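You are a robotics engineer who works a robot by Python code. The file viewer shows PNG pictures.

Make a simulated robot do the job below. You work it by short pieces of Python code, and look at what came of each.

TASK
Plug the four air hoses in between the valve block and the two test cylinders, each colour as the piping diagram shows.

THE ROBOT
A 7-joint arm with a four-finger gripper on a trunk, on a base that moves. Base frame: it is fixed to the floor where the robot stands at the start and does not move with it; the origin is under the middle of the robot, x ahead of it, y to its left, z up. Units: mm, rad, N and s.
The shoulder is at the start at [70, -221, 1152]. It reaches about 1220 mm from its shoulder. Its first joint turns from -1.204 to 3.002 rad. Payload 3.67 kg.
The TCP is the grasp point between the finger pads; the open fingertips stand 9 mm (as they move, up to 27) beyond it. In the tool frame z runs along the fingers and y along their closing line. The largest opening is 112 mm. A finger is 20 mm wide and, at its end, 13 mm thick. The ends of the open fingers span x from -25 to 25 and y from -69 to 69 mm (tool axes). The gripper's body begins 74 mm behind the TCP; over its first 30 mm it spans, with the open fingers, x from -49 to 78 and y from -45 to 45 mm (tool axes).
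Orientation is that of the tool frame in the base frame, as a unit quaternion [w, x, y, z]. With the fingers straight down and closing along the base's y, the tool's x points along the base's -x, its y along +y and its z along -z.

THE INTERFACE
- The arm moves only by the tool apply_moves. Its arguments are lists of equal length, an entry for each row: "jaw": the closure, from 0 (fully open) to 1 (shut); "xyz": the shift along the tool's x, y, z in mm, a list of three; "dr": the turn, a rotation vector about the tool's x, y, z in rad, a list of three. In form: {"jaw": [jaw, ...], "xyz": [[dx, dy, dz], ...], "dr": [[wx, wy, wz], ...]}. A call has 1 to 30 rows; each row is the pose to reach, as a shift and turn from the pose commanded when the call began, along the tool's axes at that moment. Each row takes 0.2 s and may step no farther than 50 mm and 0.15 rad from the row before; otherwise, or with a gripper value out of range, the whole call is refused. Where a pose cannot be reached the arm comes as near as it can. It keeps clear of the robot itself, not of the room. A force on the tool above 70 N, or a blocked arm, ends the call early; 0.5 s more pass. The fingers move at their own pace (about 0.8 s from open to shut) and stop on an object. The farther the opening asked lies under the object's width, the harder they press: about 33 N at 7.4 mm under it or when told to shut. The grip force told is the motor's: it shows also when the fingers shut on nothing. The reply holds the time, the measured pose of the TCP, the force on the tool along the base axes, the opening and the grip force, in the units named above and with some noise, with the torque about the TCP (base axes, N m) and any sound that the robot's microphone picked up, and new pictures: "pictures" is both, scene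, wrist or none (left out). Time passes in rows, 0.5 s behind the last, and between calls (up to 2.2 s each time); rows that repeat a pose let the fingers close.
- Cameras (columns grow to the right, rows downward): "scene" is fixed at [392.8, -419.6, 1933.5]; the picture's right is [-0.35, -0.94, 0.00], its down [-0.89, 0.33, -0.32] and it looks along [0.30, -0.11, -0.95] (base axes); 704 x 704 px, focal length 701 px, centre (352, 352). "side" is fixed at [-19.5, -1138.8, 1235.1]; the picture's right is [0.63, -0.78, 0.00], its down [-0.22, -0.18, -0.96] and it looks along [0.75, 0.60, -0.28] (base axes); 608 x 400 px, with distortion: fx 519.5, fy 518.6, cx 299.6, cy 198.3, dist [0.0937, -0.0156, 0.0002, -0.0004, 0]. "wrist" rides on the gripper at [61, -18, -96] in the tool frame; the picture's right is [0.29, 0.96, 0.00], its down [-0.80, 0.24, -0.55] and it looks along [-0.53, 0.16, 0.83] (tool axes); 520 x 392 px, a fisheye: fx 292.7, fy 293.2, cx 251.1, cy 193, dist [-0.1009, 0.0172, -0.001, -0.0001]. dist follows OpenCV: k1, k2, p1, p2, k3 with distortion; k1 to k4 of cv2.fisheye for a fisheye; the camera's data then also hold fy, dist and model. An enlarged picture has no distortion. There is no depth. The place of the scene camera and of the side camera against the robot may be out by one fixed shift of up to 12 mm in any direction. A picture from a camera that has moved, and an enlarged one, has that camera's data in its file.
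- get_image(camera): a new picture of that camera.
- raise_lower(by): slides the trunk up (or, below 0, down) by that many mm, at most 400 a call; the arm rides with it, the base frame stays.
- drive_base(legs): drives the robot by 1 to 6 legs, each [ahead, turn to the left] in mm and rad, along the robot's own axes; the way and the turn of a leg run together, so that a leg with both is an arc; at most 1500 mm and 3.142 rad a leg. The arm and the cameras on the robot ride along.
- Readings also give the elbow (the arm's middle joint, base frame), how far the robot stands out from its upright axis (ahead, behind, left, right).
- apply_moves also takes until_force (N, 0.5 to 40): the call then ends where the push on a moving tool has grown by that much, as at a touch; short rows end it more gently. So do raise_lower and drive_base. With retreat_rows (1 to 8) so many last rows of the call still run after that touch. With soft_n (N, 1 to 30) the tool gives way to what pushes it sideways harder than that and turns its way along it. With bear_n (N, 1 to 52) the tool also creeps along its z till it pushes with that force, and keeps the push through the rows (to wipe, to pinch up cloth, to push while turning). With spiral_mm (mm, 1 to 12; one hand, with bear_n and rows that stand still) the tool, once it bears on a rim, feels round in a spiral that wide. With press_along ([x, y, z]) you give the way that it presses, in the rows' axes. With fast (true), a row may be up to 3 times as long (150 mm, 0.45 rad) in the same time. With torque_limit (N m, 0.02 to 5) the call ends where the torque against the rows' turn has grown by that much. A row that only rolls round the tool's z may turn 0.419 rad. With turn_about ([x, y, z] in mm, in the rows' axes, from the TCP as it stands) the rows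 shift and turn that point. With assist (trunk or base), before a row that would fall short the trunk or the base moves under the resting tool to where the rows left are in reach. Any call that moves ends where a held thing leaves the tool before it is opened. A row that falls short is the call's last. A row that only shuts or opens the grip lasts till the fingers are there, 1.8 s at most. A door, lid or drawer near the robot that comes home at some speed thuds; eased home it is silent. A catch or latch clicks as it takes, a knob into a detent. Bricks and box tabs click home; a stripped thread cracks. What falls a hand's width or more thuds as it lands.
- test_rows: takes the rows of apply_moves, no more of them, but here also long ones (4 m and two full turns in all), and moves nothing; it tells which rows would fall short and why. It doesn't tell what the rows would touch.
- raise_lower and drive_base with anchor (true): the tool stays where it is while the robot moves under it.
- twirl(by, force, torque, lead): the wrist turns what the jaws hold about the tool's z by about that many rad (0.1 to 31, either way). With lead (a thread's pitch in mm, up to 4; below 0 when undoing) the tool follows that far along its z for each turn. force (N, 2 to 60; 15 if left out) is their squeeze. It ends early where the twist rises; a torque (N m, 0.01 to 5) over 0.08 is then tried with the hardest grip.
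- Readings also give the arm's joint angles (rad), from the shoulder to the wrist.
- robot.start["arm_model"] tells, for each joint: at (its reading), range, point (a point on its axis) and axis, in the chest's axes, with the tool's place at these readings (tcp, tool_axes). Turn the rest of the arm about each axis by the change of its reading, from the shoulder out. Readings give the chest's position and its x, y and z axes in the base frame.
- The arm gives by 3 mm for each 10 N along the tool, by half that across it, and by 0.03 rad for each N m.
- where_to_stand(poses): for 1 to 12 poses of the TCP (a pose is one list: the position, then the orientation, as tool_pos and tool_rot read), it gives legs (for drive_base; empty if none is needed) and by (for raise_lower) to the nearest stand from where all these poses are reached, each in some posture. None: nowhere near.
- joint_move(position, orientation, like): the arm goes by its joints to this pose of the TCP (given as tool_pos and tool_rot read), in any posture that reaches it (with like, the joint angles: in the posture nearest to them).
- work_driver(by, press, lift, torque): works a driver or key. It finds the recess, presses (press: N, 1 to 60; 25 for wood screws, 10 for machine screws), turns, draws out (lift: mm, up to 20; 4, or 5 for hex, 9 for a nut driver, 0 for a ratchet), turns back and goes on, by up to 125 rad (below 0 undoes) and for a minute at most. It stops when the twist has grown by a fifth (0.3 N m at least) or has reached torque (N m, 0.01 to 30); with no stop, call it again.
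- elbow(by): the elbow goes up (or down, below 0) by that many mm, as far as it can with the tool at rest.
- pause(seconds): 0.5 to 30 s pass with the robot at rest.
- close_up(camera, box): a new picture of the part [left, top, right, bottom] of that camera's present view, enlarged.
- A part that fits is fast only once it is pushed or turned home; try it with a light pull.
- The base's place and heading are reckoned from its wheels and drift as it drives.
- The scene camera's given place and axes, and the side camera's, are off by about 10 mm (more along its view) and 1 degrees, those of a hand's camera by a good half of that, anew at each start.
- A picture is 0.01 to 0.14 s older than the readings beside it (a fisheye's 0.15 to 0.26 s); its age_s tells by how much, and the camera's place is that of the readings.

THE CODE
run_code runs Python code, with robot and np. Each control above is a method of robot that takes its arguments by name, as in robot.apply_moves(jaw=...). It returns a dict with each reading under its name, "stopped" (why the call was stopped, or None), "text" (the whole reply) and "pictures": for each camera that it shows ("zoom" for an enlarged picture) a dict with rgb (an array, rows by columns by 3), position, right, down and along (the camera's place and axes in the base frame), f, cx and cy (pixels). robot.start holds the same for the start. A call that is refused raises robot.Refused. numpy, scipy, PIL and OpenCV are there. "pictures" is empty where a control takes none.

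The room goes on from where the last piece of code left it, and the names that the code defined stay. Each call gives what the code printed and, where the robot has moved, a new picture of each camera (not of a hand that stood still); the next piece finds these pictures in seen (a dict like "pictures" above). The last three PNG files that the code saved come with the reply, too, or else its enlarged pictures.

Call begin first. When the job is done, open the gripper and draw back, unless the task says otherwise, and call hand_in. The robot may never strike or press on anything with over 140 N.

Request:
begin()

```text
The code runs in /workdir/runs/start0.
time: 0.0
tool_pos: [428.0, -597.0, 1183.8]
tool_rot: [0.0, 0.001, 1.0, 0.0]
contact_force: [0.2, -0.9, 0.5]
ft_torque: [-0.02, -0.01, 0.0]
gripper_width: 112.2
finger_force: 0.1
joint angles: [2.96, 0.028, -0.876, 2.065, 0.152, -0.942, -0.96]
elbow: [185.4, -264.4, 1659.9]
trunk travel left (down, up): [-600.0, 240.0]
robot x, y, heading: [0.5, -1.2, -0.002]
stands out: [493.0, 280.0, 300.0, 675.0]
chest position: [-0.3, 0.3, 1151.0]
chest axes: [[1.0, 0.0, -0.0001], [0.0, 1.0, 0.0004], [0.0001, -0.0004, 1.0]]
at 0 s; pictures: scene, wrist, side
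```

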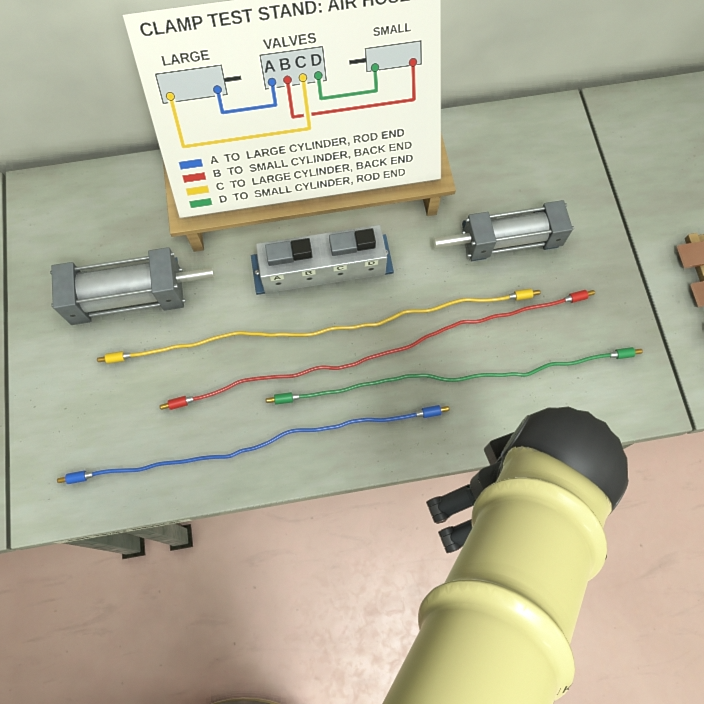

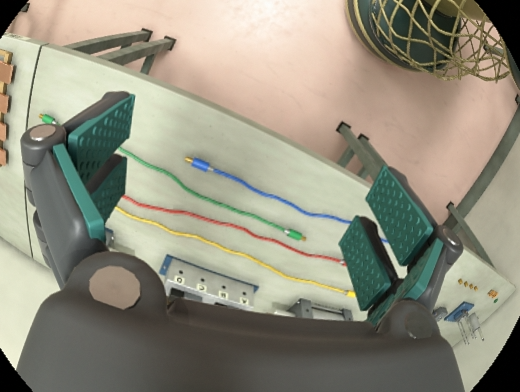

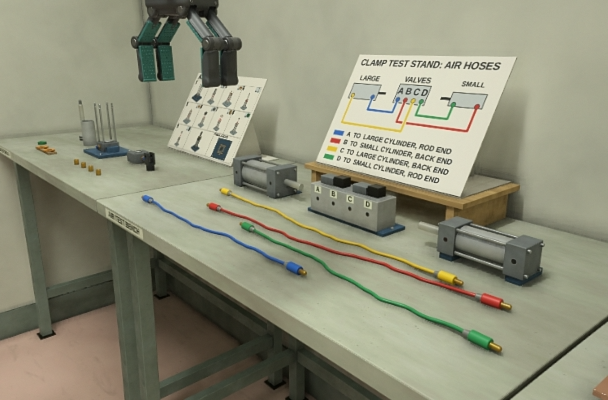

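```python
import json
print({k:(v if k!='pictures' else list(v.keys())) for k,v in robot.start.items() if k!='text'})
for c,p in robot.start['pictures'].items():
    print(c,{k:v for k,v in p.items() if k!='rgb'})
from PIL import Image
def save(r,name,cam='zoom'):
    Image.fromarray(r['pictures'][cam]['rgb']).save(name)
r=robot.close_up(camera='scene',box=[110,0,470,260]); save(r,'a.png')
r=robot.close_up(camera='side',box=[290,150,420,250]); save(r,'b.png')
r=robot.close_up(camera='side',box=[410,190,560,300]); save(r,'c.png')
```

```text
{'stopped': None, 'time': 0.0, 'tool_pos': [428.0, -597.0, 1183.8], 'tool_rot': [0.0, 0.001, 1.0, 0.0], 'contact_force': [0.2, -0.9, 0.5], 'ft_torque': [-0.02, -0.01, 0.0], 'gripper_width': 112.2, 'finger_force': 0.1, 'joint angles': [2.96, 0.028, -0.876, 2.065, 0.152, -0.942, -0.96], 'elbow': [185.4, -264.4, 1659.9], 'trunk travel left (down, up)': [-600.0, 240.0], 'robot x, y, heading': [0.5, -1.2, -0.002], 'stands out': [493.0, 280.0, 300.0, 675.0], 'chest position': [-0.3, 0.3, 1151.0], 'chest axes': [[1.0, 0.0, -0.0001], [0.0, 1.0, 0.0004], [0.0001, -0.0004, 1.0]], 'pictures': ['scene', 'wrist', 'side'], 'arm_model': {'at': [2.96008, 0.0281, -0.87633, 2.06542, 0.15149, -0.94283, -0.95976], 'range': [[-1.15192, 2.96706], [-0.40143, 2.56563], [-2.56563, 2.56563], [0.03491, 2.51327], [-2.86234, 2.86234], [-2.00713, 2.00713], [-3.00197, 3.00197]], 'point': [[69.9, -135.7, 0.1], [69.9, -221.0, 0.2], [98.0, -225.3, 153.6], [186.6, -263.4, 506.5], [274.7, -379.5, 445.6], [426.4, -595.9, 254.1], [426.5, -595.9, 199.1]], 'axis': [[0.0, -1.0, 0.0004], [0.9836, -0.0001, -0.1805], [0.1804, -0.0276, 0.9832], [0.759, 0.6397, -0.1213], [0.465, -0.663, -0.5867], [-0.8191, -0.5736, -0.0009], [0.0014, -0.0003, -1.0]], 'slides': [False, False, False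, False, False, False, False], 'tcp': [426.7, -596.0, 32.6], 'tool_axes': [[-1.0, 0.0001, -0.0014], [0.0001, 1.0, -0.0003], [0.0014, -0.0003, -1.0]]}}
scene {'position': array([ 392.8, -419.6, 1933.5]), 'right': array([-0.3514, -0.9362,  0.    ]), 'down': array([-0.8873,  0.333 , -0.3192]), 'along': array([ 0.2988, -0.1122, -0.9477]), 'f': 701.4, 'cx': 352.0, 'cy': 352.0, 'age_s': 0.092}
wrist {'position': array([ 366.1, -616.6, 1281.1]), 'right': array([-2.878e-01,  9.577e-01,  2.000e-04]), 'down': array([0.7973, 0.2395, 0.5541]), 'along': array([ 0.5306,  0.1596, -0.8325]), 'f': 292.7, 'cx': 251.1, 'cy': 193.0, 'fy': 293.2, 'dist': array([-1.009e-01,  1.720e-02, -1.000e-03, -1.000e-04]), 'model': 'fisheye', 'age_s': 0.216}
side {'position': array([  -19.5, -1138.8,  1235.1]), 'right': array([ 0.6292, -0.7772,  0.    ]), 'down': array([-0.2186, -0.1769, -0.9596]), 'along': array([ 0.7459,  0.6038, -0.2812]), 'f': 519.5, 'cx': 299.6, 'cy': 198.3, 'fy': 518.6, 'dist': array([ 0.0937, -0.0156,  0.0002, -0.0004,  0.    ]), 'model': 'radial', 'age_s': 0.066}
at 0 s; pictures: a.png, b.png, c.png
```

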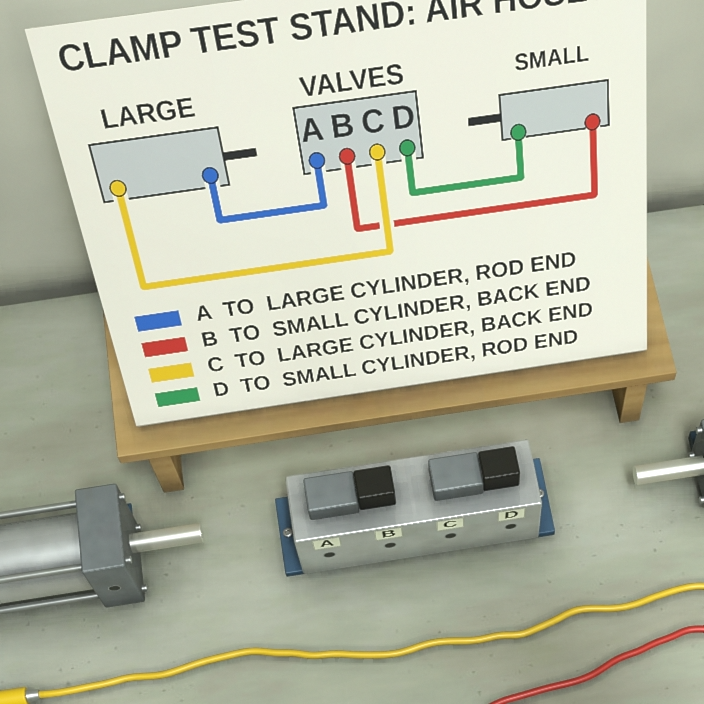

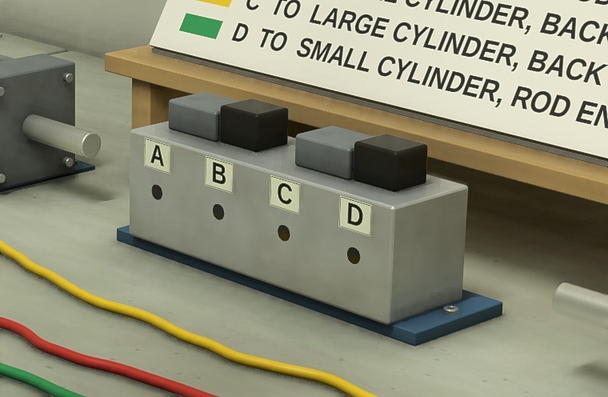

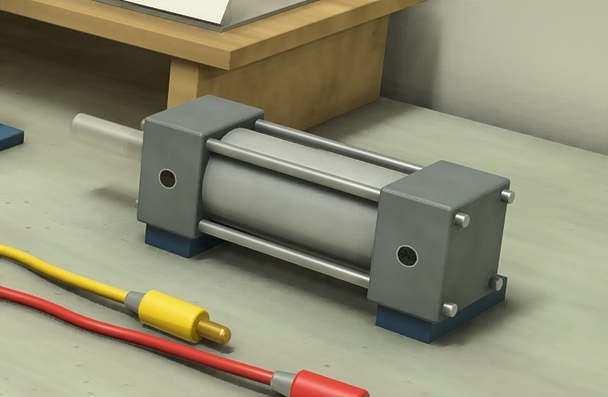

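```python
Z={}
def zoom(name,cam,box):
    r=robot.close_up(camera=cam,box=box); Z[name]=r['pictures']['zoom']; Image.fromarray(Z[name]['rgb']).save(name+'.png'); return Z[name]
zoom('sL','side',[205,140,315,215])
zoom('cL','scene',[40,220,220,400])
zoom('cS','scene',[430,170,610,350])
print({k:v for k,v in Z['sL'].items() if k!='rgb'})
```

```text
{'position': array([  -19.5, -1138.8,  1235.1]), 'right': array([ 0.6292, -0.7772,  0.    ]), 'down': array([-0.2186, -0.1769, -0.9596]), 'along': array([ 0.7459,  0.6038, -0.2812]), 'f': 2744.8, 'cx': 512.4, 'cy': 308.2, 'age_s': 0.066}
at 0 s; pictures: sL.png, cL.png, cS.png
```

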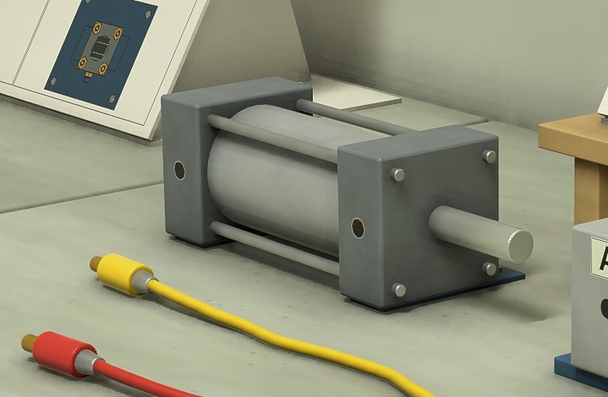

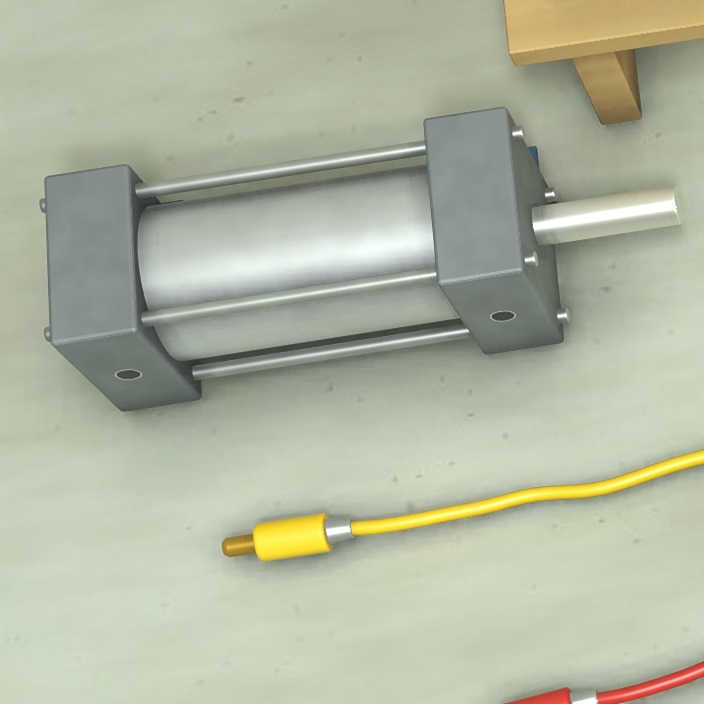

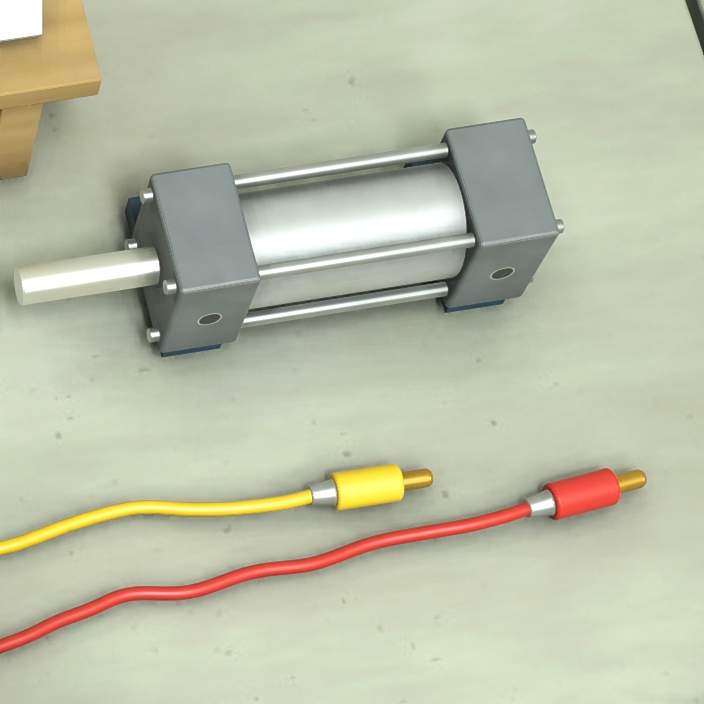

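```python
zoom('cV','scene',[240,180,410,350])
zoom('sV','side',[290,150,420,250])
zoom('sS','side',[410,190,560,300])
```

```text
at 0 s; pictures: cV.png, sV.png, sS.png
```

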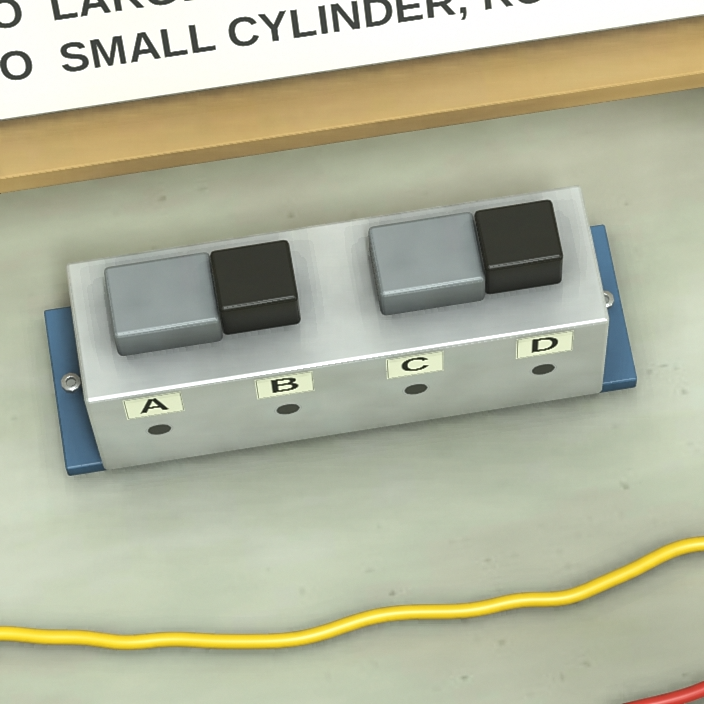

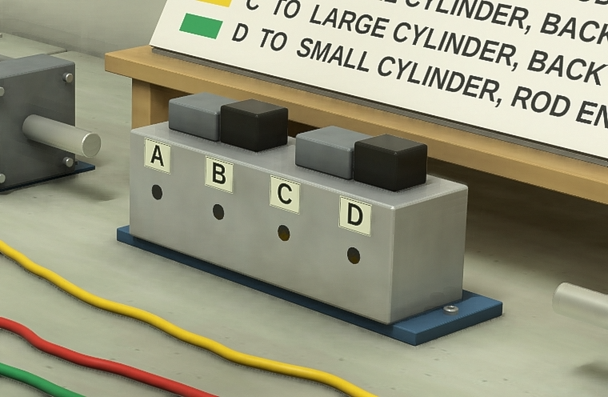

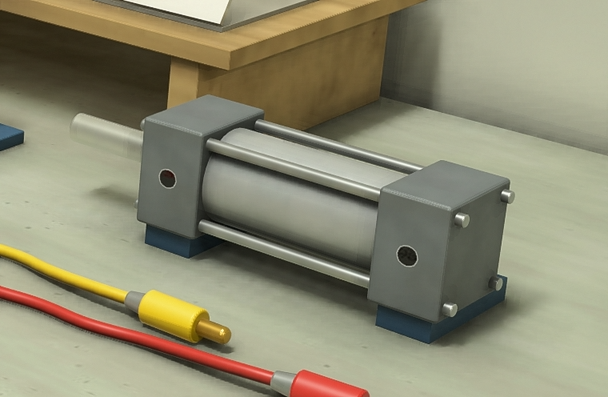

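```python
import cv2
from scipy.spatial.transform import Rotation as Rot
np.set_printoptions(precision=2,suppress=True,linewidth=160)
def ray(p,u,v):
    fy=p.get('fy',p['f'])
    K=np.array([[p['f'],0,p['cx']],[0,fy,p['cy']],[0,0,1.]])
    if p.get('model')=='fisheye':
        x,y=cv2.fisheye.undistortPoints(np.array([[[u,v]]],float),K,np.array(p['dist'],float))[0,0]
    elif p.get('model')=='radial':
        x,y=cv2.undistortPoints(np.array([[[u,v]]],float),K,np.array(p['dist'],float))[0,0]
    else:
        x,y=(u-p['cx'])/p['f'],(v-p['cy'])/fy
    d=x*np.array(p['right'])+y*np.array(p['down'])+np.array(p['along'])
    return np.array(p['position'],float),d/np.linalg.norm(d)
def proj(p,X):
    X=np.atleast_2d(np.array(X,float))-np.array(p['position'])
    c=X@np.array([p['right'],p['down'],p['along']]).T
    fy=p.get('fy',p['f'])
    K=np.array([[p['f'],0,p['cx']],[0,fy,p['cy']],[0,0,1.]])
    if p.get('model')=='fisheye':
        return cv2.fisheye.projectPoints(c[None],np.zeros(3),np.zeros(3),K,np.array(p['dist'],float))[0][0]
    if p.get('model')=='radial':
        return cv2.projectPoints(c,np.zeros(3),np.zeros(3),K,np.array(p['dist'],float))[0][:,0]
    return np.c_[c[:,0]/c[:,2]*p['f']+p['cx'],c[:,1]/c[:,2]*fy+p['cy']]
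def tri(*rays):
    A=np.zeros((3,3));b=np.zeros(3)
    for o,d in rays:
        M=np.eye(3)-np.outer(d,d);A+=M;b+=M@o
    X=np.linalg.solve(A,b)
    return X,[round(float(np.linalg.norm(np.cross(X-o,d))),2) for o,d in rays]
def onz(p,u,v,z):
    o,d=ray(p,u,v); return o+d*(z-o[2])/d[2]
obs={'LB':(('cL',128,374),('sL',179.5,170)),'LR':(('cL',503,316),('sL',358,228)),
'A':(('cV',159.5,429.5),('sV',157,192)),'B':(('cV',287.5,409),('sV',218.5,212)),'C':(('cV',415.5,389),('sV',283.5,233)),'D':(('cV',543,369.5),('sV',353,255.5)),
'SR':(('cS',209.5,319),('sS',167.5,179)),'SB':(('cS',502.5,273),('sS',407,256)),
'ytipR':(('cS',433,477),('sS',229,336)),'ytipL':(('cL',223,547),('sL',92,263)),
'ybackR':(('cS',312,494),('sS',127,298)),'ybackL':(('cL',352,528),('sL',149,286)),
}
P0={}
for k,v in obs.items():
    X,e=tri(*[ray(Z[n],u,w) for n,u,w in v]);P0[k]=X;print(k,X,e)
```

```text
LB [ 926.87 -153.31  910.45] [1.74, 1.74]
LR [ 898.49 -300.8   910.05] [1.71, 1.71]
A [ 865.12 -472.59  910.06] [1.44, 1.44]
B [ 855.9  -521.48  909.92] [1.31, 1.31]
C [ 846.19 -570.41  910.13] [1.07, 1.07]
D [ 836.35 -619.31  910.36] [0.87, 0.87]
SR [ 800.86 -799.96  910.94] [0.03, 0.03]
SB [ 776.5  -921.22  912.07] [0.84, 0.84]
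ytipR [ 713.43 -868.86  881.29] [0.47, 0.47]
ytipL [ 856.22 -163.36  878.46] [1.61, 1.61]
ybackR [ 723.74 -817.84  881.11] [0.26, 0.26]
ybackL [ 845.85 -214.2   878.14] [1.57, 1.57]
at 0 s; pictures: none, as the robot has not moved
```

```python
sc0=robot.start['pictures']['scene']
for uv in [(5,550),(350,487),(700,428),(75,478),(433,411),(283,399),(627,353),(177,403),(579,296)]:
    print(uv,onz(sc0,*uv,875))
def q2R(q): return Rot.from_quat([q[1],q[2],q[3],q[0]]).as_matrix()
def R2q(R):
    x,y,z,w=Rot.from_matrix(R).as_quat(); return [float(w),float(x),float(y),float(z)]
def Rz(a): return Rot.from_rotvec([0,0,a]).as_matrix()
def Ry(a): return Rot.from_rotvec([0,a,0]).as_matrix()
def Rx(a): return Rot.from_rotvec([a,0,0]).as_matrix()
RD=np.diag([-1.,1,-1])
def ori(yaw,pitch=0):
    # yaw: heading of tool -x ; pitch>0: fingers lean toward that heading
    return Rz(yaw)@Ry(-pitch)@RD
S={'r':robot.start,'jaw':0.0}
def upd(r):
    S['r']=r; return r
def pose():
    r=S['r']; return np.array(r['tool_pos'],float),q2R(r['tool_rot'])
def show(r=None):
    r=r or S['r']
    R=q2R(r['tool_rot'])
    print('t',r['time'],'pos',r['tool_pos'],'yaw %.3f'%np.arctan2(-R[1,0],-R[0,0]),'z',np.round(R[:,2],3).tolist(),'F',r['contact_force'],'T',r['ft_torque'],'w',r['gripper_width'],'ff',r['finger_force'],'stop',r['stopped'])
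yawN=np.radians(-11.1)
poses=[list(P0[k]-25*np.array([np.cos(yawN),np.sin(yawN),0]))+R2q(ori(yawN)) for k in ['LB','A','SB']]
poses+= [list(onz(sc0,75,478,880))+R2q(ori(yawN+np.pi/2)),list(onz(sc0,627,353,880))+R2q(ori(yawN-np.pi/2))]
print(robot.where_to_stand(poses=[[float(x) for x in p] for p in poses])['text'])
r=robot.get_image(camera='wrist'); print(r.keys()); print(r['text'])
```

```text
(5, 550) [619.4   34.24 875.  ]
(350, 487) [ 528.13 -467.26  875.  ]
(700, 428) [  423.31 -1002.16   875.  ]
(75, 478) [685.78 -85.37 875.  ]
(433, 411) [ 592.2  -628.47  875.  ]
(283, 399) [ 691.98 -417.18  875.  ]
(627, 353) [ 571.15 -954.1   875.  ]
(177, 403) [ 743.8  -260.87  875.  ]
(579, 296) [ 686.54 -926.66  875.  ]
legs: [[0.0, -1.107], [167.7, 0.0], [0.0, 1.107]]
by: 0.0
dict_keys(['stopped', 'text', 'taken', 'pictures'])
taken
at 0 s; pictures: scene, wrist, side
```

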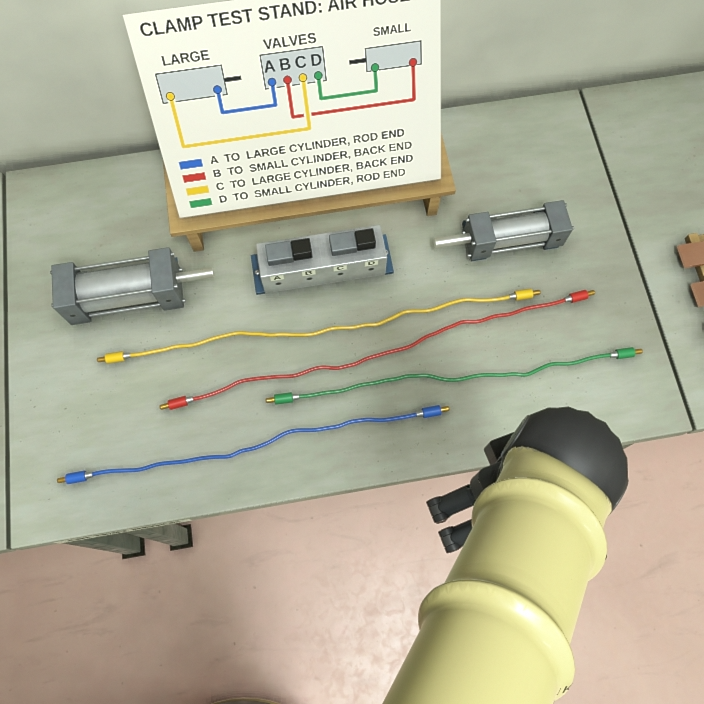

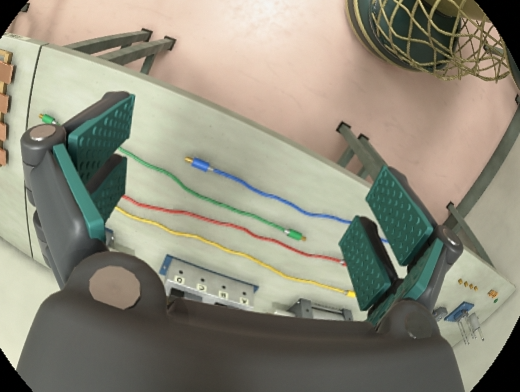

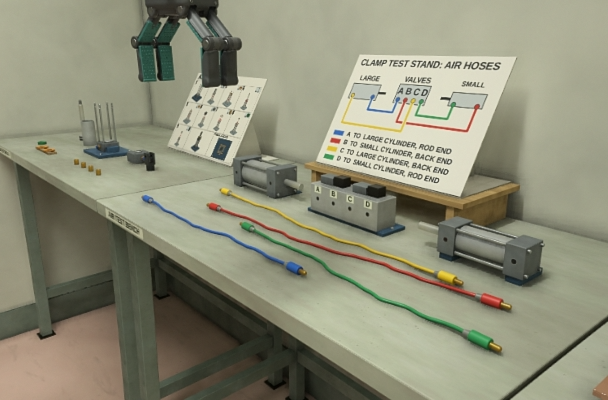

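```python
def mkrows(way,jaw=None,step=40,astep=0.13):
    """way: list of (pos,R) ; returns rows relative to the present measured pose"""
    p0,R0=pose(); xyz=[];dr=[]
    pa,Ra=p0,R0
    for pb,Rb in way:
        pb=np.array(pb,float)
        rv=Rot.from_matrix(Ra.T@Rb).as_rotvec()
        n=max(1,int(np.ceil(max(np.linalg.norm(pb-pa)/step,np.linalg.norm(rv)/astep))))
        for i in range(1,n+1):
            p=pa+(pb-pa)*i/n; R=Ra@Rot.from_rotvec(rv*i/n).as_matrix()
            xyz.append((R0.T@(p-p0)).tolist()); dr.append(Rot.from_matrix(R0.T@R).as_rotvec().tolist())
        pa,Ra=pb,Rb
    j=S['jaw'] if jaw is None else jaw
    return dict(jaw=[float(j)]*len(xyz),xyz=xyz,dr=dr)
def path(way,jaw=None,step=40,astep=0.13,hold=0,**kw):
    rows=mkrows(way,jaw,step,astep)
    for _ in range(hold):
        for k in rows: rows[k].append(rows[k][-1])
    if len(rows['jaw'])>30: raise Exception('too many rows %d'%len(rows['jaw']))
    r=upd(robot.apply_moves(**rows,**kw))
    S['jaw']=rows['jaw'][-1]
    if r['stopped']: print('STOPPED:',r['stopped'])
    return r
def goto(p,R=None,**kw):
    if R is None: R=pose()[1]
    return path([(p,R)],**kw)
def test(way,step=1e4,astep=3):
    print(robot.test_rows(**mkrows(way,None,step,astep))['text'])
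test([([500,-250,1184],ori(0))],40,0.13)
r=goto([500,-250,1184],ori(0)); print(r['text'])
```

```text
would fall short: row 5, 6, 7, 8, 9 (row 5: the arm would meet the robot's body; short by 19.0 mm and 0.0 rad; another posture of the arm reaches the last pose; with assist the robot looks for a place from which the rows are in reach)
time: 1.6
tool_pos: [465.3, -423.6, 1185.3]
tool_rot: [-0.001, 0.001, 1.0, 0.0]
contact_force: [-0.7, 0.3, -0.2]
ft_torque: [0.02, -0.01, 0.0]
gripper_width: 112.2
finger_force: 0.1
joint angles: [2.948, -0.278, -0.696, 2.222, 0.407, -0.984, -0.908]
elbow: [194.9, -103.4, 1642.9]
out of reach, approached as far as the arm can: row 5 (row 5: the arm would meet the robot's body; short by 18.0 mm and 0.0 rad)
joints allow a turn about the tool's z of: [0.0, 0.0]
trunk travel left (down, up): [-600.0, 240.0]
robot x, y, heading: [0.5, -1.2, -0.002]
stands out: [531.0, 280.0, 300.0, 502.0]
chest position: [-0.5, 0.3, 1151.2]
chest axes: [[1.0, 0.0001, 0.0001], [-0.0001, 1.0, 0.0004], [-0.0001, -0.0004, 1.0]]
at 2 s; pictures: scene, wrist, side
```

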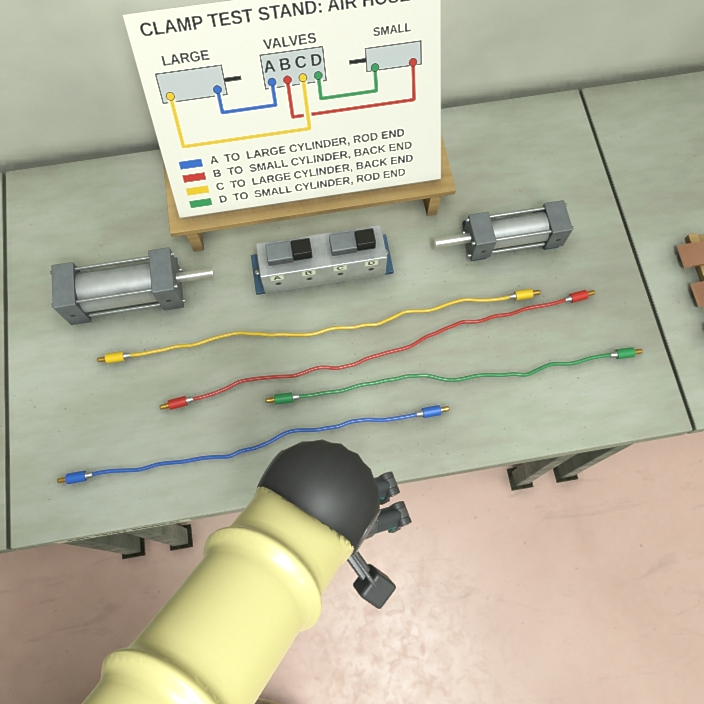

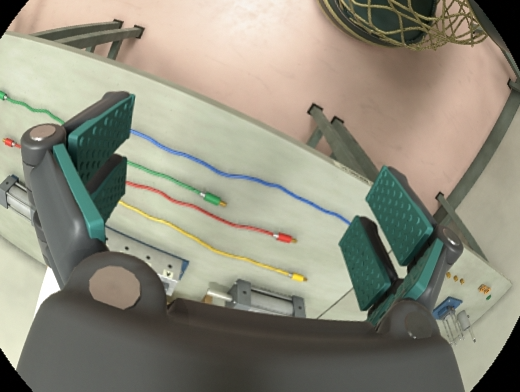

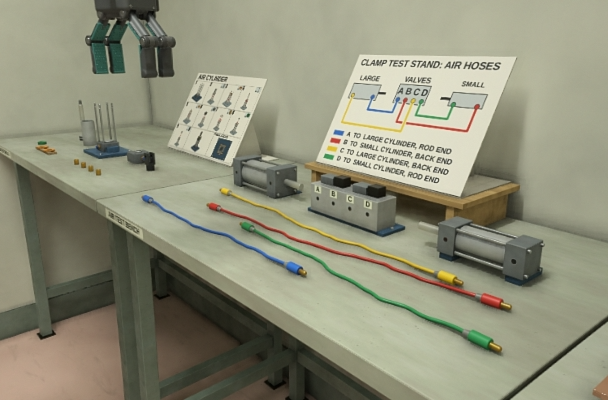

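```python
AM=robot.start['arm_model']
q0=np.array(AM['at']);PT=np.array(AM['point']);AX=np.array(AM['axis']);AX/=np.linalg.norm(AX,axis=1)[:,None]
RNG=np.array(AM['range']);TCP0=np.array(AM['tcp']);TA=np.array(AM['tool_axes']).T
def fk(q):
    R=np.eye(3);t=np.zeros(3);pts=[]
    for i in range(7):
        pts.append(R@PT[i]+t)
        Ri=Rot.from_rotvec(AX[i]*(q[i]-q0[i])).as_matrix()
        t=R@(PT[i]-Ri@PT[i])+t;R=R@Ri
    return R@TCP0+t,R@TA,np.array(pts)
from scipy.optimize import least_squares
def ik(p,R,qs,chest=(0,0,1151),head=0,ez=None):
    pc=Rz(-head)@(np.array(p)-np.array(chest));Rc=Rz(-head)@R
    def f(q):
        a,B,pts=fk(q)
        e=list((a-pc)/100)+list(Rot.from_matrix(B@Rc.T).as_rotvec()*3)
        e+=[(pts[3][2]-ez)/1000] if ez is not None else [0]
        return np.r_[e,0.002*(q-qs)]
    s=least_squares(f,np.clip(qs,RNG[:,0]+.01,RNG[:,1]-.01),bounds=(RNG[:,0],RNG[:,1]))
    a,B,pts=fk(s.x)
    return s.x,np.linalg.norm(a-pc),Rz(head)@pts[3]+np.array(chest)
qn=np.array(S['r']['joint angles'])
for ez in [480,400,300,200,100,0,-100]:
    q,e,el=ik(pose()[0],ori(0),qn,ez=ez);qn=q;print(ez,q,round(e,1),el)
    if ez==200: qm=q
print()
for ez in [300,150,0]:
  for p in poses:
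    q,e,el=ik(p[:3],q2R(p[3:]),qm,chest=(110,-200,1151),head=-0.19,ez=ez);print(ez,q,round(e,1),el)
```

```text
480 [ 2.9  -0.32 -0.75  2.22  0.48 -1.02 -0.98] 0.0 [ 215.56  -78.43 1631.01]
400 [ 2.81 -0.4  -0.85  2.22  0.58 -1.08 -1.1 ] 0.3 [ 250.1   -42.76 1606.74]
300 [ 2.81 -0.4  -0.85  2.22  0.59 -1.08 -1.1 ] 0.9 [ 251.46  -42.82 1606.22]
200 [ 2.81 -0.4  -0.85  2.21  0.59 -1.08 -1.11] 1.5 [ 252.85  -42.87 1605.69]
100 [ 2.8  -0.4  -0.85  2.21  0.59 -1.09 -1.11] 2.2 [ 254.28  -42.93 1605.13]
0 [ 2.8  -0.4  -0.86  2.21  0.59 -1.09 -1.11] 2.8 [ 255.73  -42.99 1604.56]
-100 [ 2.8  -0.4  -0.86  2.21  0.59 -1.09 -1.12] 3.5 [ 257.23  -43.06 1603.97]

300 [ 2.28 -0.4   0.38  1.39 -0.06 -0.82  0.59] 0.2 [ 553.39 -290.58 1431.95]
300 [ 2.35 -0.4  -0.19  1.73  0.65 -0.74 -0.35] 0.1 [ 533.95 -306.04 1465.38]
300 [ 2.29  0.28 -0.41  1.49  0.2  -0.78 -0.61] 0.0 [ 496.39 -659.93 1450.85]
300 [ 2.25 -0.17  0.84  1.88 -0.9  -0.71 -0.1 ] 0.0 [ 561.85 -394.41 1451.07]
300 [ 2.25  0.18 -0.76  1.8   0.78 -0.7   0.28] 0.0 [ 516.39 -624.93 1450.97]
150 [ 1.9   0.03  1.07  1.39 -1.13 -1.18  1.19] 0.0 [ 630.19 -507.73 1301.07]
150 [ 2.35 -0.4  -0.2   1.73  0.65 -0.75 -0.36] 1.2 [ 534.9  -306.29 1464.28]
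150 [ 1.9  -0.15 -1.08  1.49  1.19 -1.19 -1.19] 0.0 [ 633.7  -480.79 1301.02]
150 [ 1.89  0.06  1.17  1.88 -1.36 -1.13  0.15] 0.0 [ 627.87 -521.38 1301.04]
150 [ 1.89 -0.08 -1.14  1.8   1.32 -1.12 -0.02] 0.0 [ 628.6  -517.38 1301.01]
0 [ 1.57  0.12  1.53  1.39 -1.56 -1.53  1.27] 0.0 [ 643.41 -553.84 1151.07]
0 [ 2.35 -0.4  -0.2   1.72  0.65 -0.75 -0.36] 2.4 [ 535.85 -306.53 1463.16]
0 [ 1.57 -0.23 -1.53  1.49  1.57 -1.53 -1.26] 0.0 [ 658.08 -444.52 1151.03]
0 [ 1.58  0.14  1.47  1.88 -1.6  -1.47  0.18] 0.0 [ 640.87 -563.8  1151.04]
0 [ 1.58 -0.16 -1.47  1.8   1.59 -1.47 -0.06] 0.0 [ 655.85 -480.45 1151.03]
at 2 s; pictures: none, as the robot has not moved
```

```python
test([([620,-450,1170],ori(0))],40,0.13)
r=goto([620,-450,1170],ori(0)); show(); print(r['joint angles'],r['elbow'])
qr=np.array([2.2,0.9,0.9,1.9,-0.9,-0.9,-0.3])
for ez in [400,300,200,100]:
    q,e,el=ik([620,-450,1170],ori(0),qr,ez=ez);print(ez,q,round(e,1),el)
for ez in [300,150]:
  for p in poses:
    q,e,el=ik(p[:3],q2R(p[3:]),qr,chest=(110,-200,1151),head=-0.19,ez=ez);print(ez,q,round(e,1),el)
```

```text
every row is in reach
t 2.9 pos [618.7, -447.7, 1166.7] yaw 0.000 z [-0.002, 0.002, -1.0] F [-0.1, 0.4, 0.1] T [-0.01, 0.0, 0.0] w 112.2 ff 0.0 stop None
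[2.714, -0.175, -0.639, 1.906, 0.452, -1.028, -0.798] [309.4, -151.5, 1609.5]
400 [ 2.97  0.7   0.08  1.9  -0.76 -1.21  0.28] 1.0 [ 175.07 -554.01 1538.24]
300 [ 2.9   0.94  0.32  1.9  -0.98 -1.4   0.46] 0.0 [ 178.89 -633.31 1451.  ]
200 [ 2.68  1.14  0.7   1.9  -1.15 -1.62  0.58] 0.0 [ 201.39 -684.19 1351.  ]
100 [ 2.15  1.26  1.38  1.9  -1.29 -1.85  0.66] 0.0 [ 236.5  -704.79 1251.03]
300 [ 2.28 -0.4   0.38  1.39 -0.06 -0.82  0.59] 0.2 [ 553.39 -290.58 1431.95]
300 [ 2.27  0.26  0.46  1.73 -0.76 -0.79  0.71] 0.0 [ 516.47 -624.74 1451.  ]
300 [ 2.35  0.45 -0.22  1.49 -0.2  -0.78 -0.34] 0.0 [ 443.29 -727.11 1450.81]
300 [ 2.25 -0.17  0.84  1.88 -0.9  -0.71 -0.1 ] 0.0 [ 561.92 -394.54 1450.99]
300 [ 2.66  0.79 -0.32  1.8  -0.78 -0.7   1.49] 0.0 [ 259.11 -838.8  1451.02]
150 [ 1.9   0.03  1.07  1.39 -1.13 -1.18  1.19] 0.0 [ 630.21 -507.77 1301.01]
150 [ 1.95  0.59  1.    1.73 -1.29 -1.19  1.  ] 0.0 [ 504.65 -768.03 1301.01]
150 [ 2.22  1.02  0.57  1.49 -1.19 -1.19  0.24] 0.0 [ 300.88 -901.87 1301.  ]
150 [ 1.89  0.06  1.17  1.88 -1.36 -1.13  0.15] 0.0 [ 627.87 -521.39 1301.01]
150 [ 2.81  1.23 -0.05  1.8  -1.32 -1.12  1.8 ] 0.0 [ 132.77 -929.52 1301.01]
at 3 s; pictures: scene, wrist, side
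```

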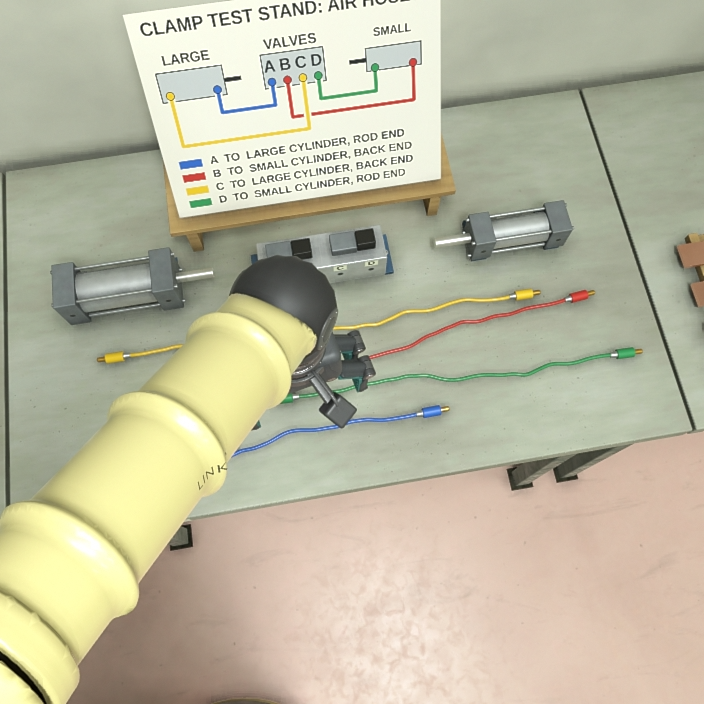

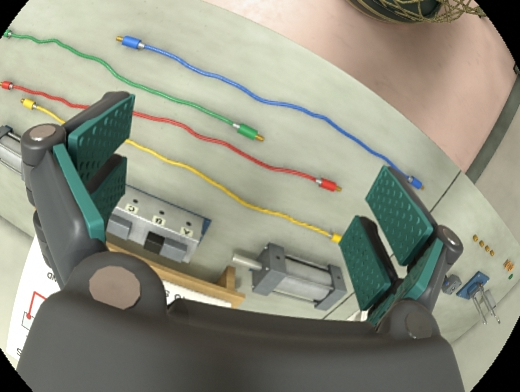

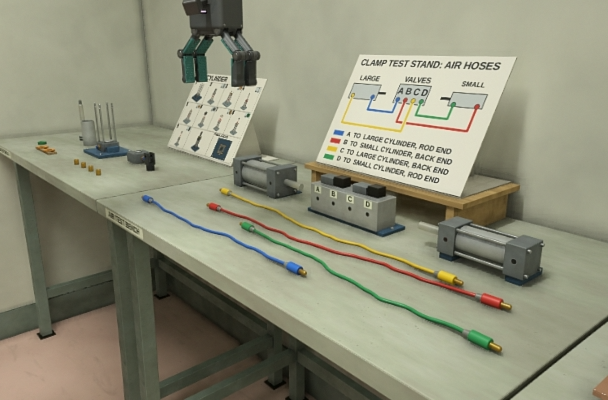

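```python
r=goto([600,-450,1200],ori(0))
r=upd(robot.drive_base(legs=[[0,-0.85],[210,0],[0,0.66]])); print(r['text'])
```

```text
time: 10.0
tool_pos: [652.4, -701.7, 1201.8]
tool_rot: [0.001, 0.083, 0.997, 0.0]
contact_force: [0.8, -0.1, 0.1]
ft_torque: [0.02, 0.0, 0.02]
gripper_width: 112.2
finger_force: 0.1
joint angles: [2.77, -0.197, -0.667, 1.916, 0.429, -1.077, -0.806]
elbow: [390.4, -345.5, 1621.0]
trunk travel left (down, up): [-600.0, 240.0]
robot x, y, heading: [138.0, -157.5, -0.168]
stands out: [665.0, 280.0, 300.0, 528.0]
chest position: [138.6, -157.4, 1151.8]
chest axes: [[0.986, -0.167, -0.0001], [0.167, 0.986, 0.0006], [0.0, -0.0006, 1.0]]
at 10 s; pictures: scene, wrist, side
```

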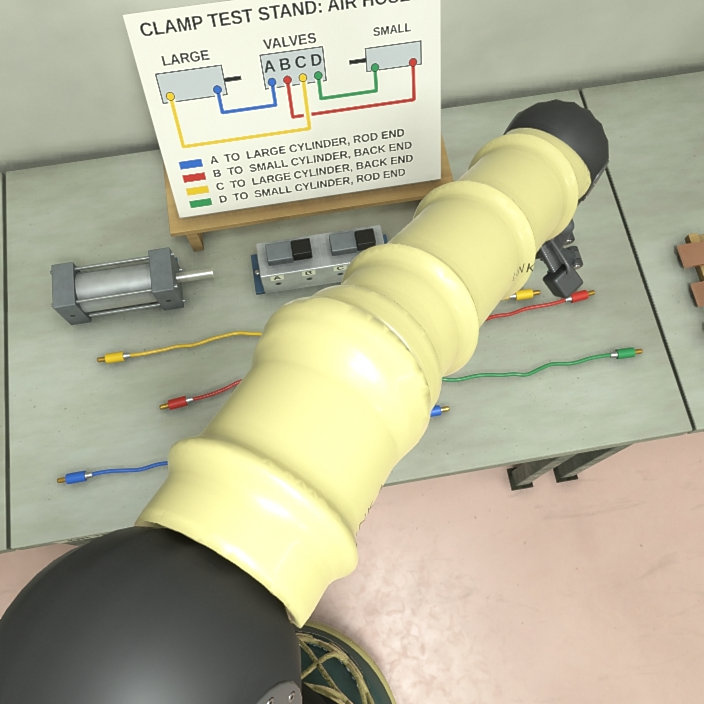

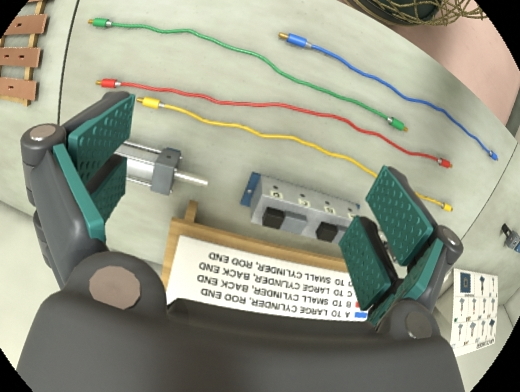

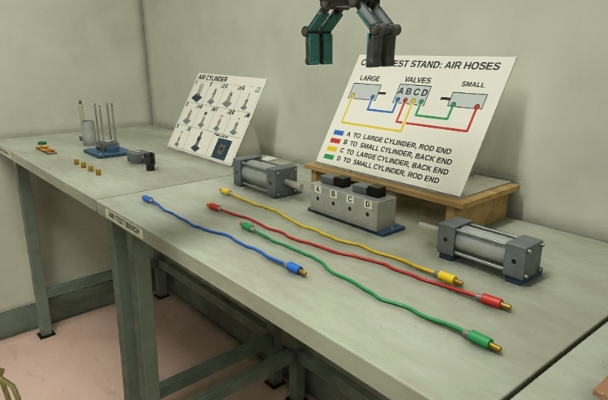

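```python
sd0=robot.start['pictures']['side']
n0=np.array([np.cos(yawN),np.sin(yawN),0]); s0=np.array([np.sin(yawN),-np.cos(yawN),0])
def st(X): d=np.array(X)-P0['LB']; return np.array([d@s0,-d@n0,X[2]])
for nm,a,b in [('board BL',(179,217),(315,162)),('board BR',(441,179),(460,197)),('board TL',(123,15),(360,55)),('shelf FL',(170,228),(306,164)),('shelf FR',(455,186),(468,201))]:
    X,e=tri(ray(sc0,*a),ray(sd0,*b)); print(nm,X,st(X),e)
for k in P0: print(k,st(P0[k]))
CH=np.array(S['r']['chest position']);HD=S['r']['robot x, y, heading'][2]
for ez in [300,200,100]:
    q,e,el=ik([680,-680,1170],ori(yawN),qr,chest=CH,head=HD,ez=ez);print(ez,q,round(e,1),el)
    if ez==200: qgo=q
r=upd(robot.joint_move(position=[680,-680,1170],orientation=R2q(ori(yawN)),like=[float(x) for x in qgo])); print(r['text'])
```

```text
board BL [1007.19 -358.73  953.65] [ 186.12 -118.37  953.65] [0.71, 0.71]
board BR [ 924.73 -771.32  955.32] [ 606.86 -116.88  955.32] [0.83, 0.83]
board TL [1154.73 -388.18 1211.56] [ 186.61 -268.81 1211.56] [1.4, 1.4]
shelf FL [ 996.33 -339.18  947.86] [ 169.02 -103.94  947.86] [1.44, 1.44]
shelf FR [ 908.1  -790.79  953.41] [ 629.17 -104.31  953.41] [2.18, 2.18]
LB [  0.     0.   910.45]
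LR [150.2   -0.55 910.05]
A [325.2   -0.87 910.06]
B [374.94  -1.24 909.92]
C [424.83  -1.13 910.13]
D [474.71  -0.89 910.36]
SR [658.82  -0.84 910.94]
SB [782.49  -0.29 912.07]
ytipR [743.26  71.69 881.29]
ytipL [ 23.46  67.4  878.46]
ybackR [691.2   71.4  881.11]
ybackL [ 75.35  67.78 878.14]
300 [ 2.87  0.93  0.38  1.92 -0.98 -1.4   0.53] 0.0 [ 220.6 -810.5 1451.8]
200 [ 2.62  1.13  0.77  1.92 -1.14 -1.62  0.66] 0.0 [ 236.91 -863.88 1351.8 ]
100 [ 2.1   1.23  1.43  1.92 -1.28 -1.84  0.74] 0.0 [ 269.47 -888.99 1251.83]
time: 16.5
tool_pos: [679.8, -680.1, 1169.7]
tool_rot: [-0.001, 0.097, 0.995, 0.0]
contact_force: [0.9, -0.7, -0.6]
ft_torque: [0.01, -0.02, -0.02]
gripper_width: 112.2
finger_force: 0.0
joint angles: [2.632, 1.117, 0.754, 1.918, -1.136, -1.611, 0.653]
elbow: [234.7, -861.4, 1359.6]
trunk travel left (down, up): [-600.0, 240.0]
robot x, y, heading: [138.0, -157.5, -0.169]
stands out: [677.0, 280.0, 300.0, 774.0]
chest position: [138.6, -157.6, 1152.2]
chest axes: [[0.9858, -0.168, -0.0002], [0.168, 0.9858, 0.0008], [0.0, -0.0008, 1.0]]
at 17 s; pictures: scene, wrist, side
```

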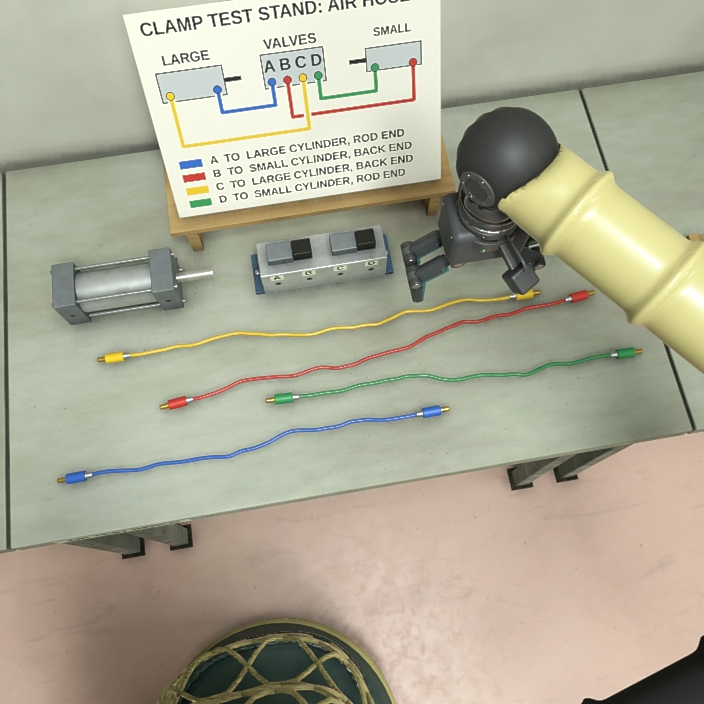

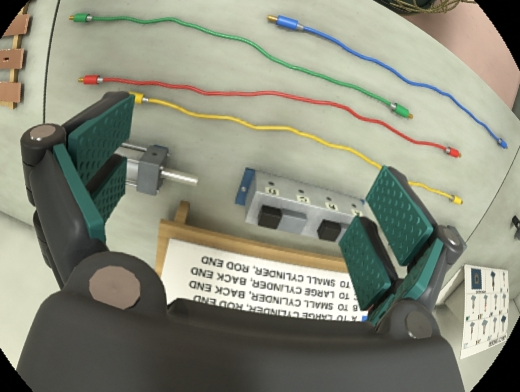

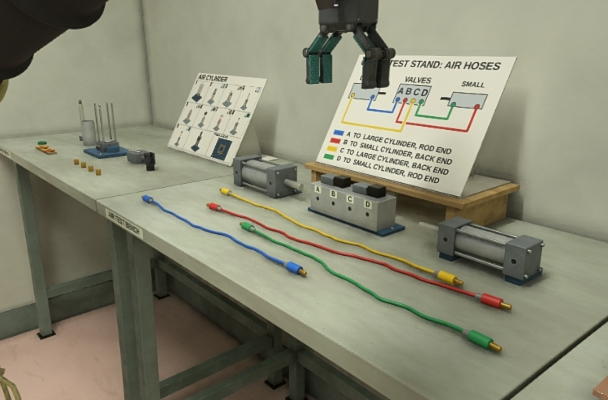

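```python
O0=P0['LB'].copy();O0[2]=0;O0+=0.8*n0
def W(s,t,z): return O0+s*s0-t*n0+np.array([0,0,z])
def st(X): d=np.array(X)-O0; return np.array([d@s0,-d@n0,X[2]])
r=path([(W(400,110,1100),ori(yawN)),(W(400,80,1000),ori(yawN))],hold=2,pictures='wrist'); show(); print(r['joint angles'],r['elbow'])
pw=r['pictures']['wrist']
print({k:v for k,v in pw.items() if k!='rgb'})
print(proj(pw,[P0[k] for k in 'ABCD']))
u,v=proj(pw,P0['B'])[0]
z=zoom('w1','wrist',[int(u-60),int(v-45),int(u+60),int(v+45)])
print({k:v for k,v in z.items() if k!='rgb'}, z['rgb'].shape)
```

```text
t 18.9 pos [771.0, -530.5, 1000.6] yaw -0.194 z [-0.002, 0.0, -1.0] F [0.8, 0.1, 0.2] T [-0.01, -0.01, -0.02] w 112.2 ff 0.1 stop None
[2.297, 0.815, 0.763, 1.948, -1.19, -1.204, 0.887] [402.6, -791.6, 1380.1]
{'position': array([ 709.2, -537.3, 1095.7]), 'right': array([-0.1,  1. ,  0. ]), 'down': array([0.83, 0.08, 0.55]), 'along': array([ 0.55,  0.05, -0.83]), 'f': 292.7, 'cx': 251.1, 'cy': 193.0, 'fy': 293.2, 'dist': array([-0.1 ,  0.02, -0.  , -0.  ]), 'model': 'fisheye', 'age_s': 0.23}
[[308.4  230.55]
 [252.57 218.1 ]
 [192.47 203.57]
 [134.49 188.48]]
{'position': array([ 709.2, -537.3, 1095.7]), 'right': array([-0.1,  1. ,  0. ]), 'down': array([0.83, 0.08, 0.55]), 'along': array([ 0.55,  0.05, -0.83]), 'f': 1212.4, 'cx': 255.7, 'cy': 150.6, 'age_s': 0.23} (520, 520, 3)
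at 19 s; pictures: scene, wrist, side, w1.png
```

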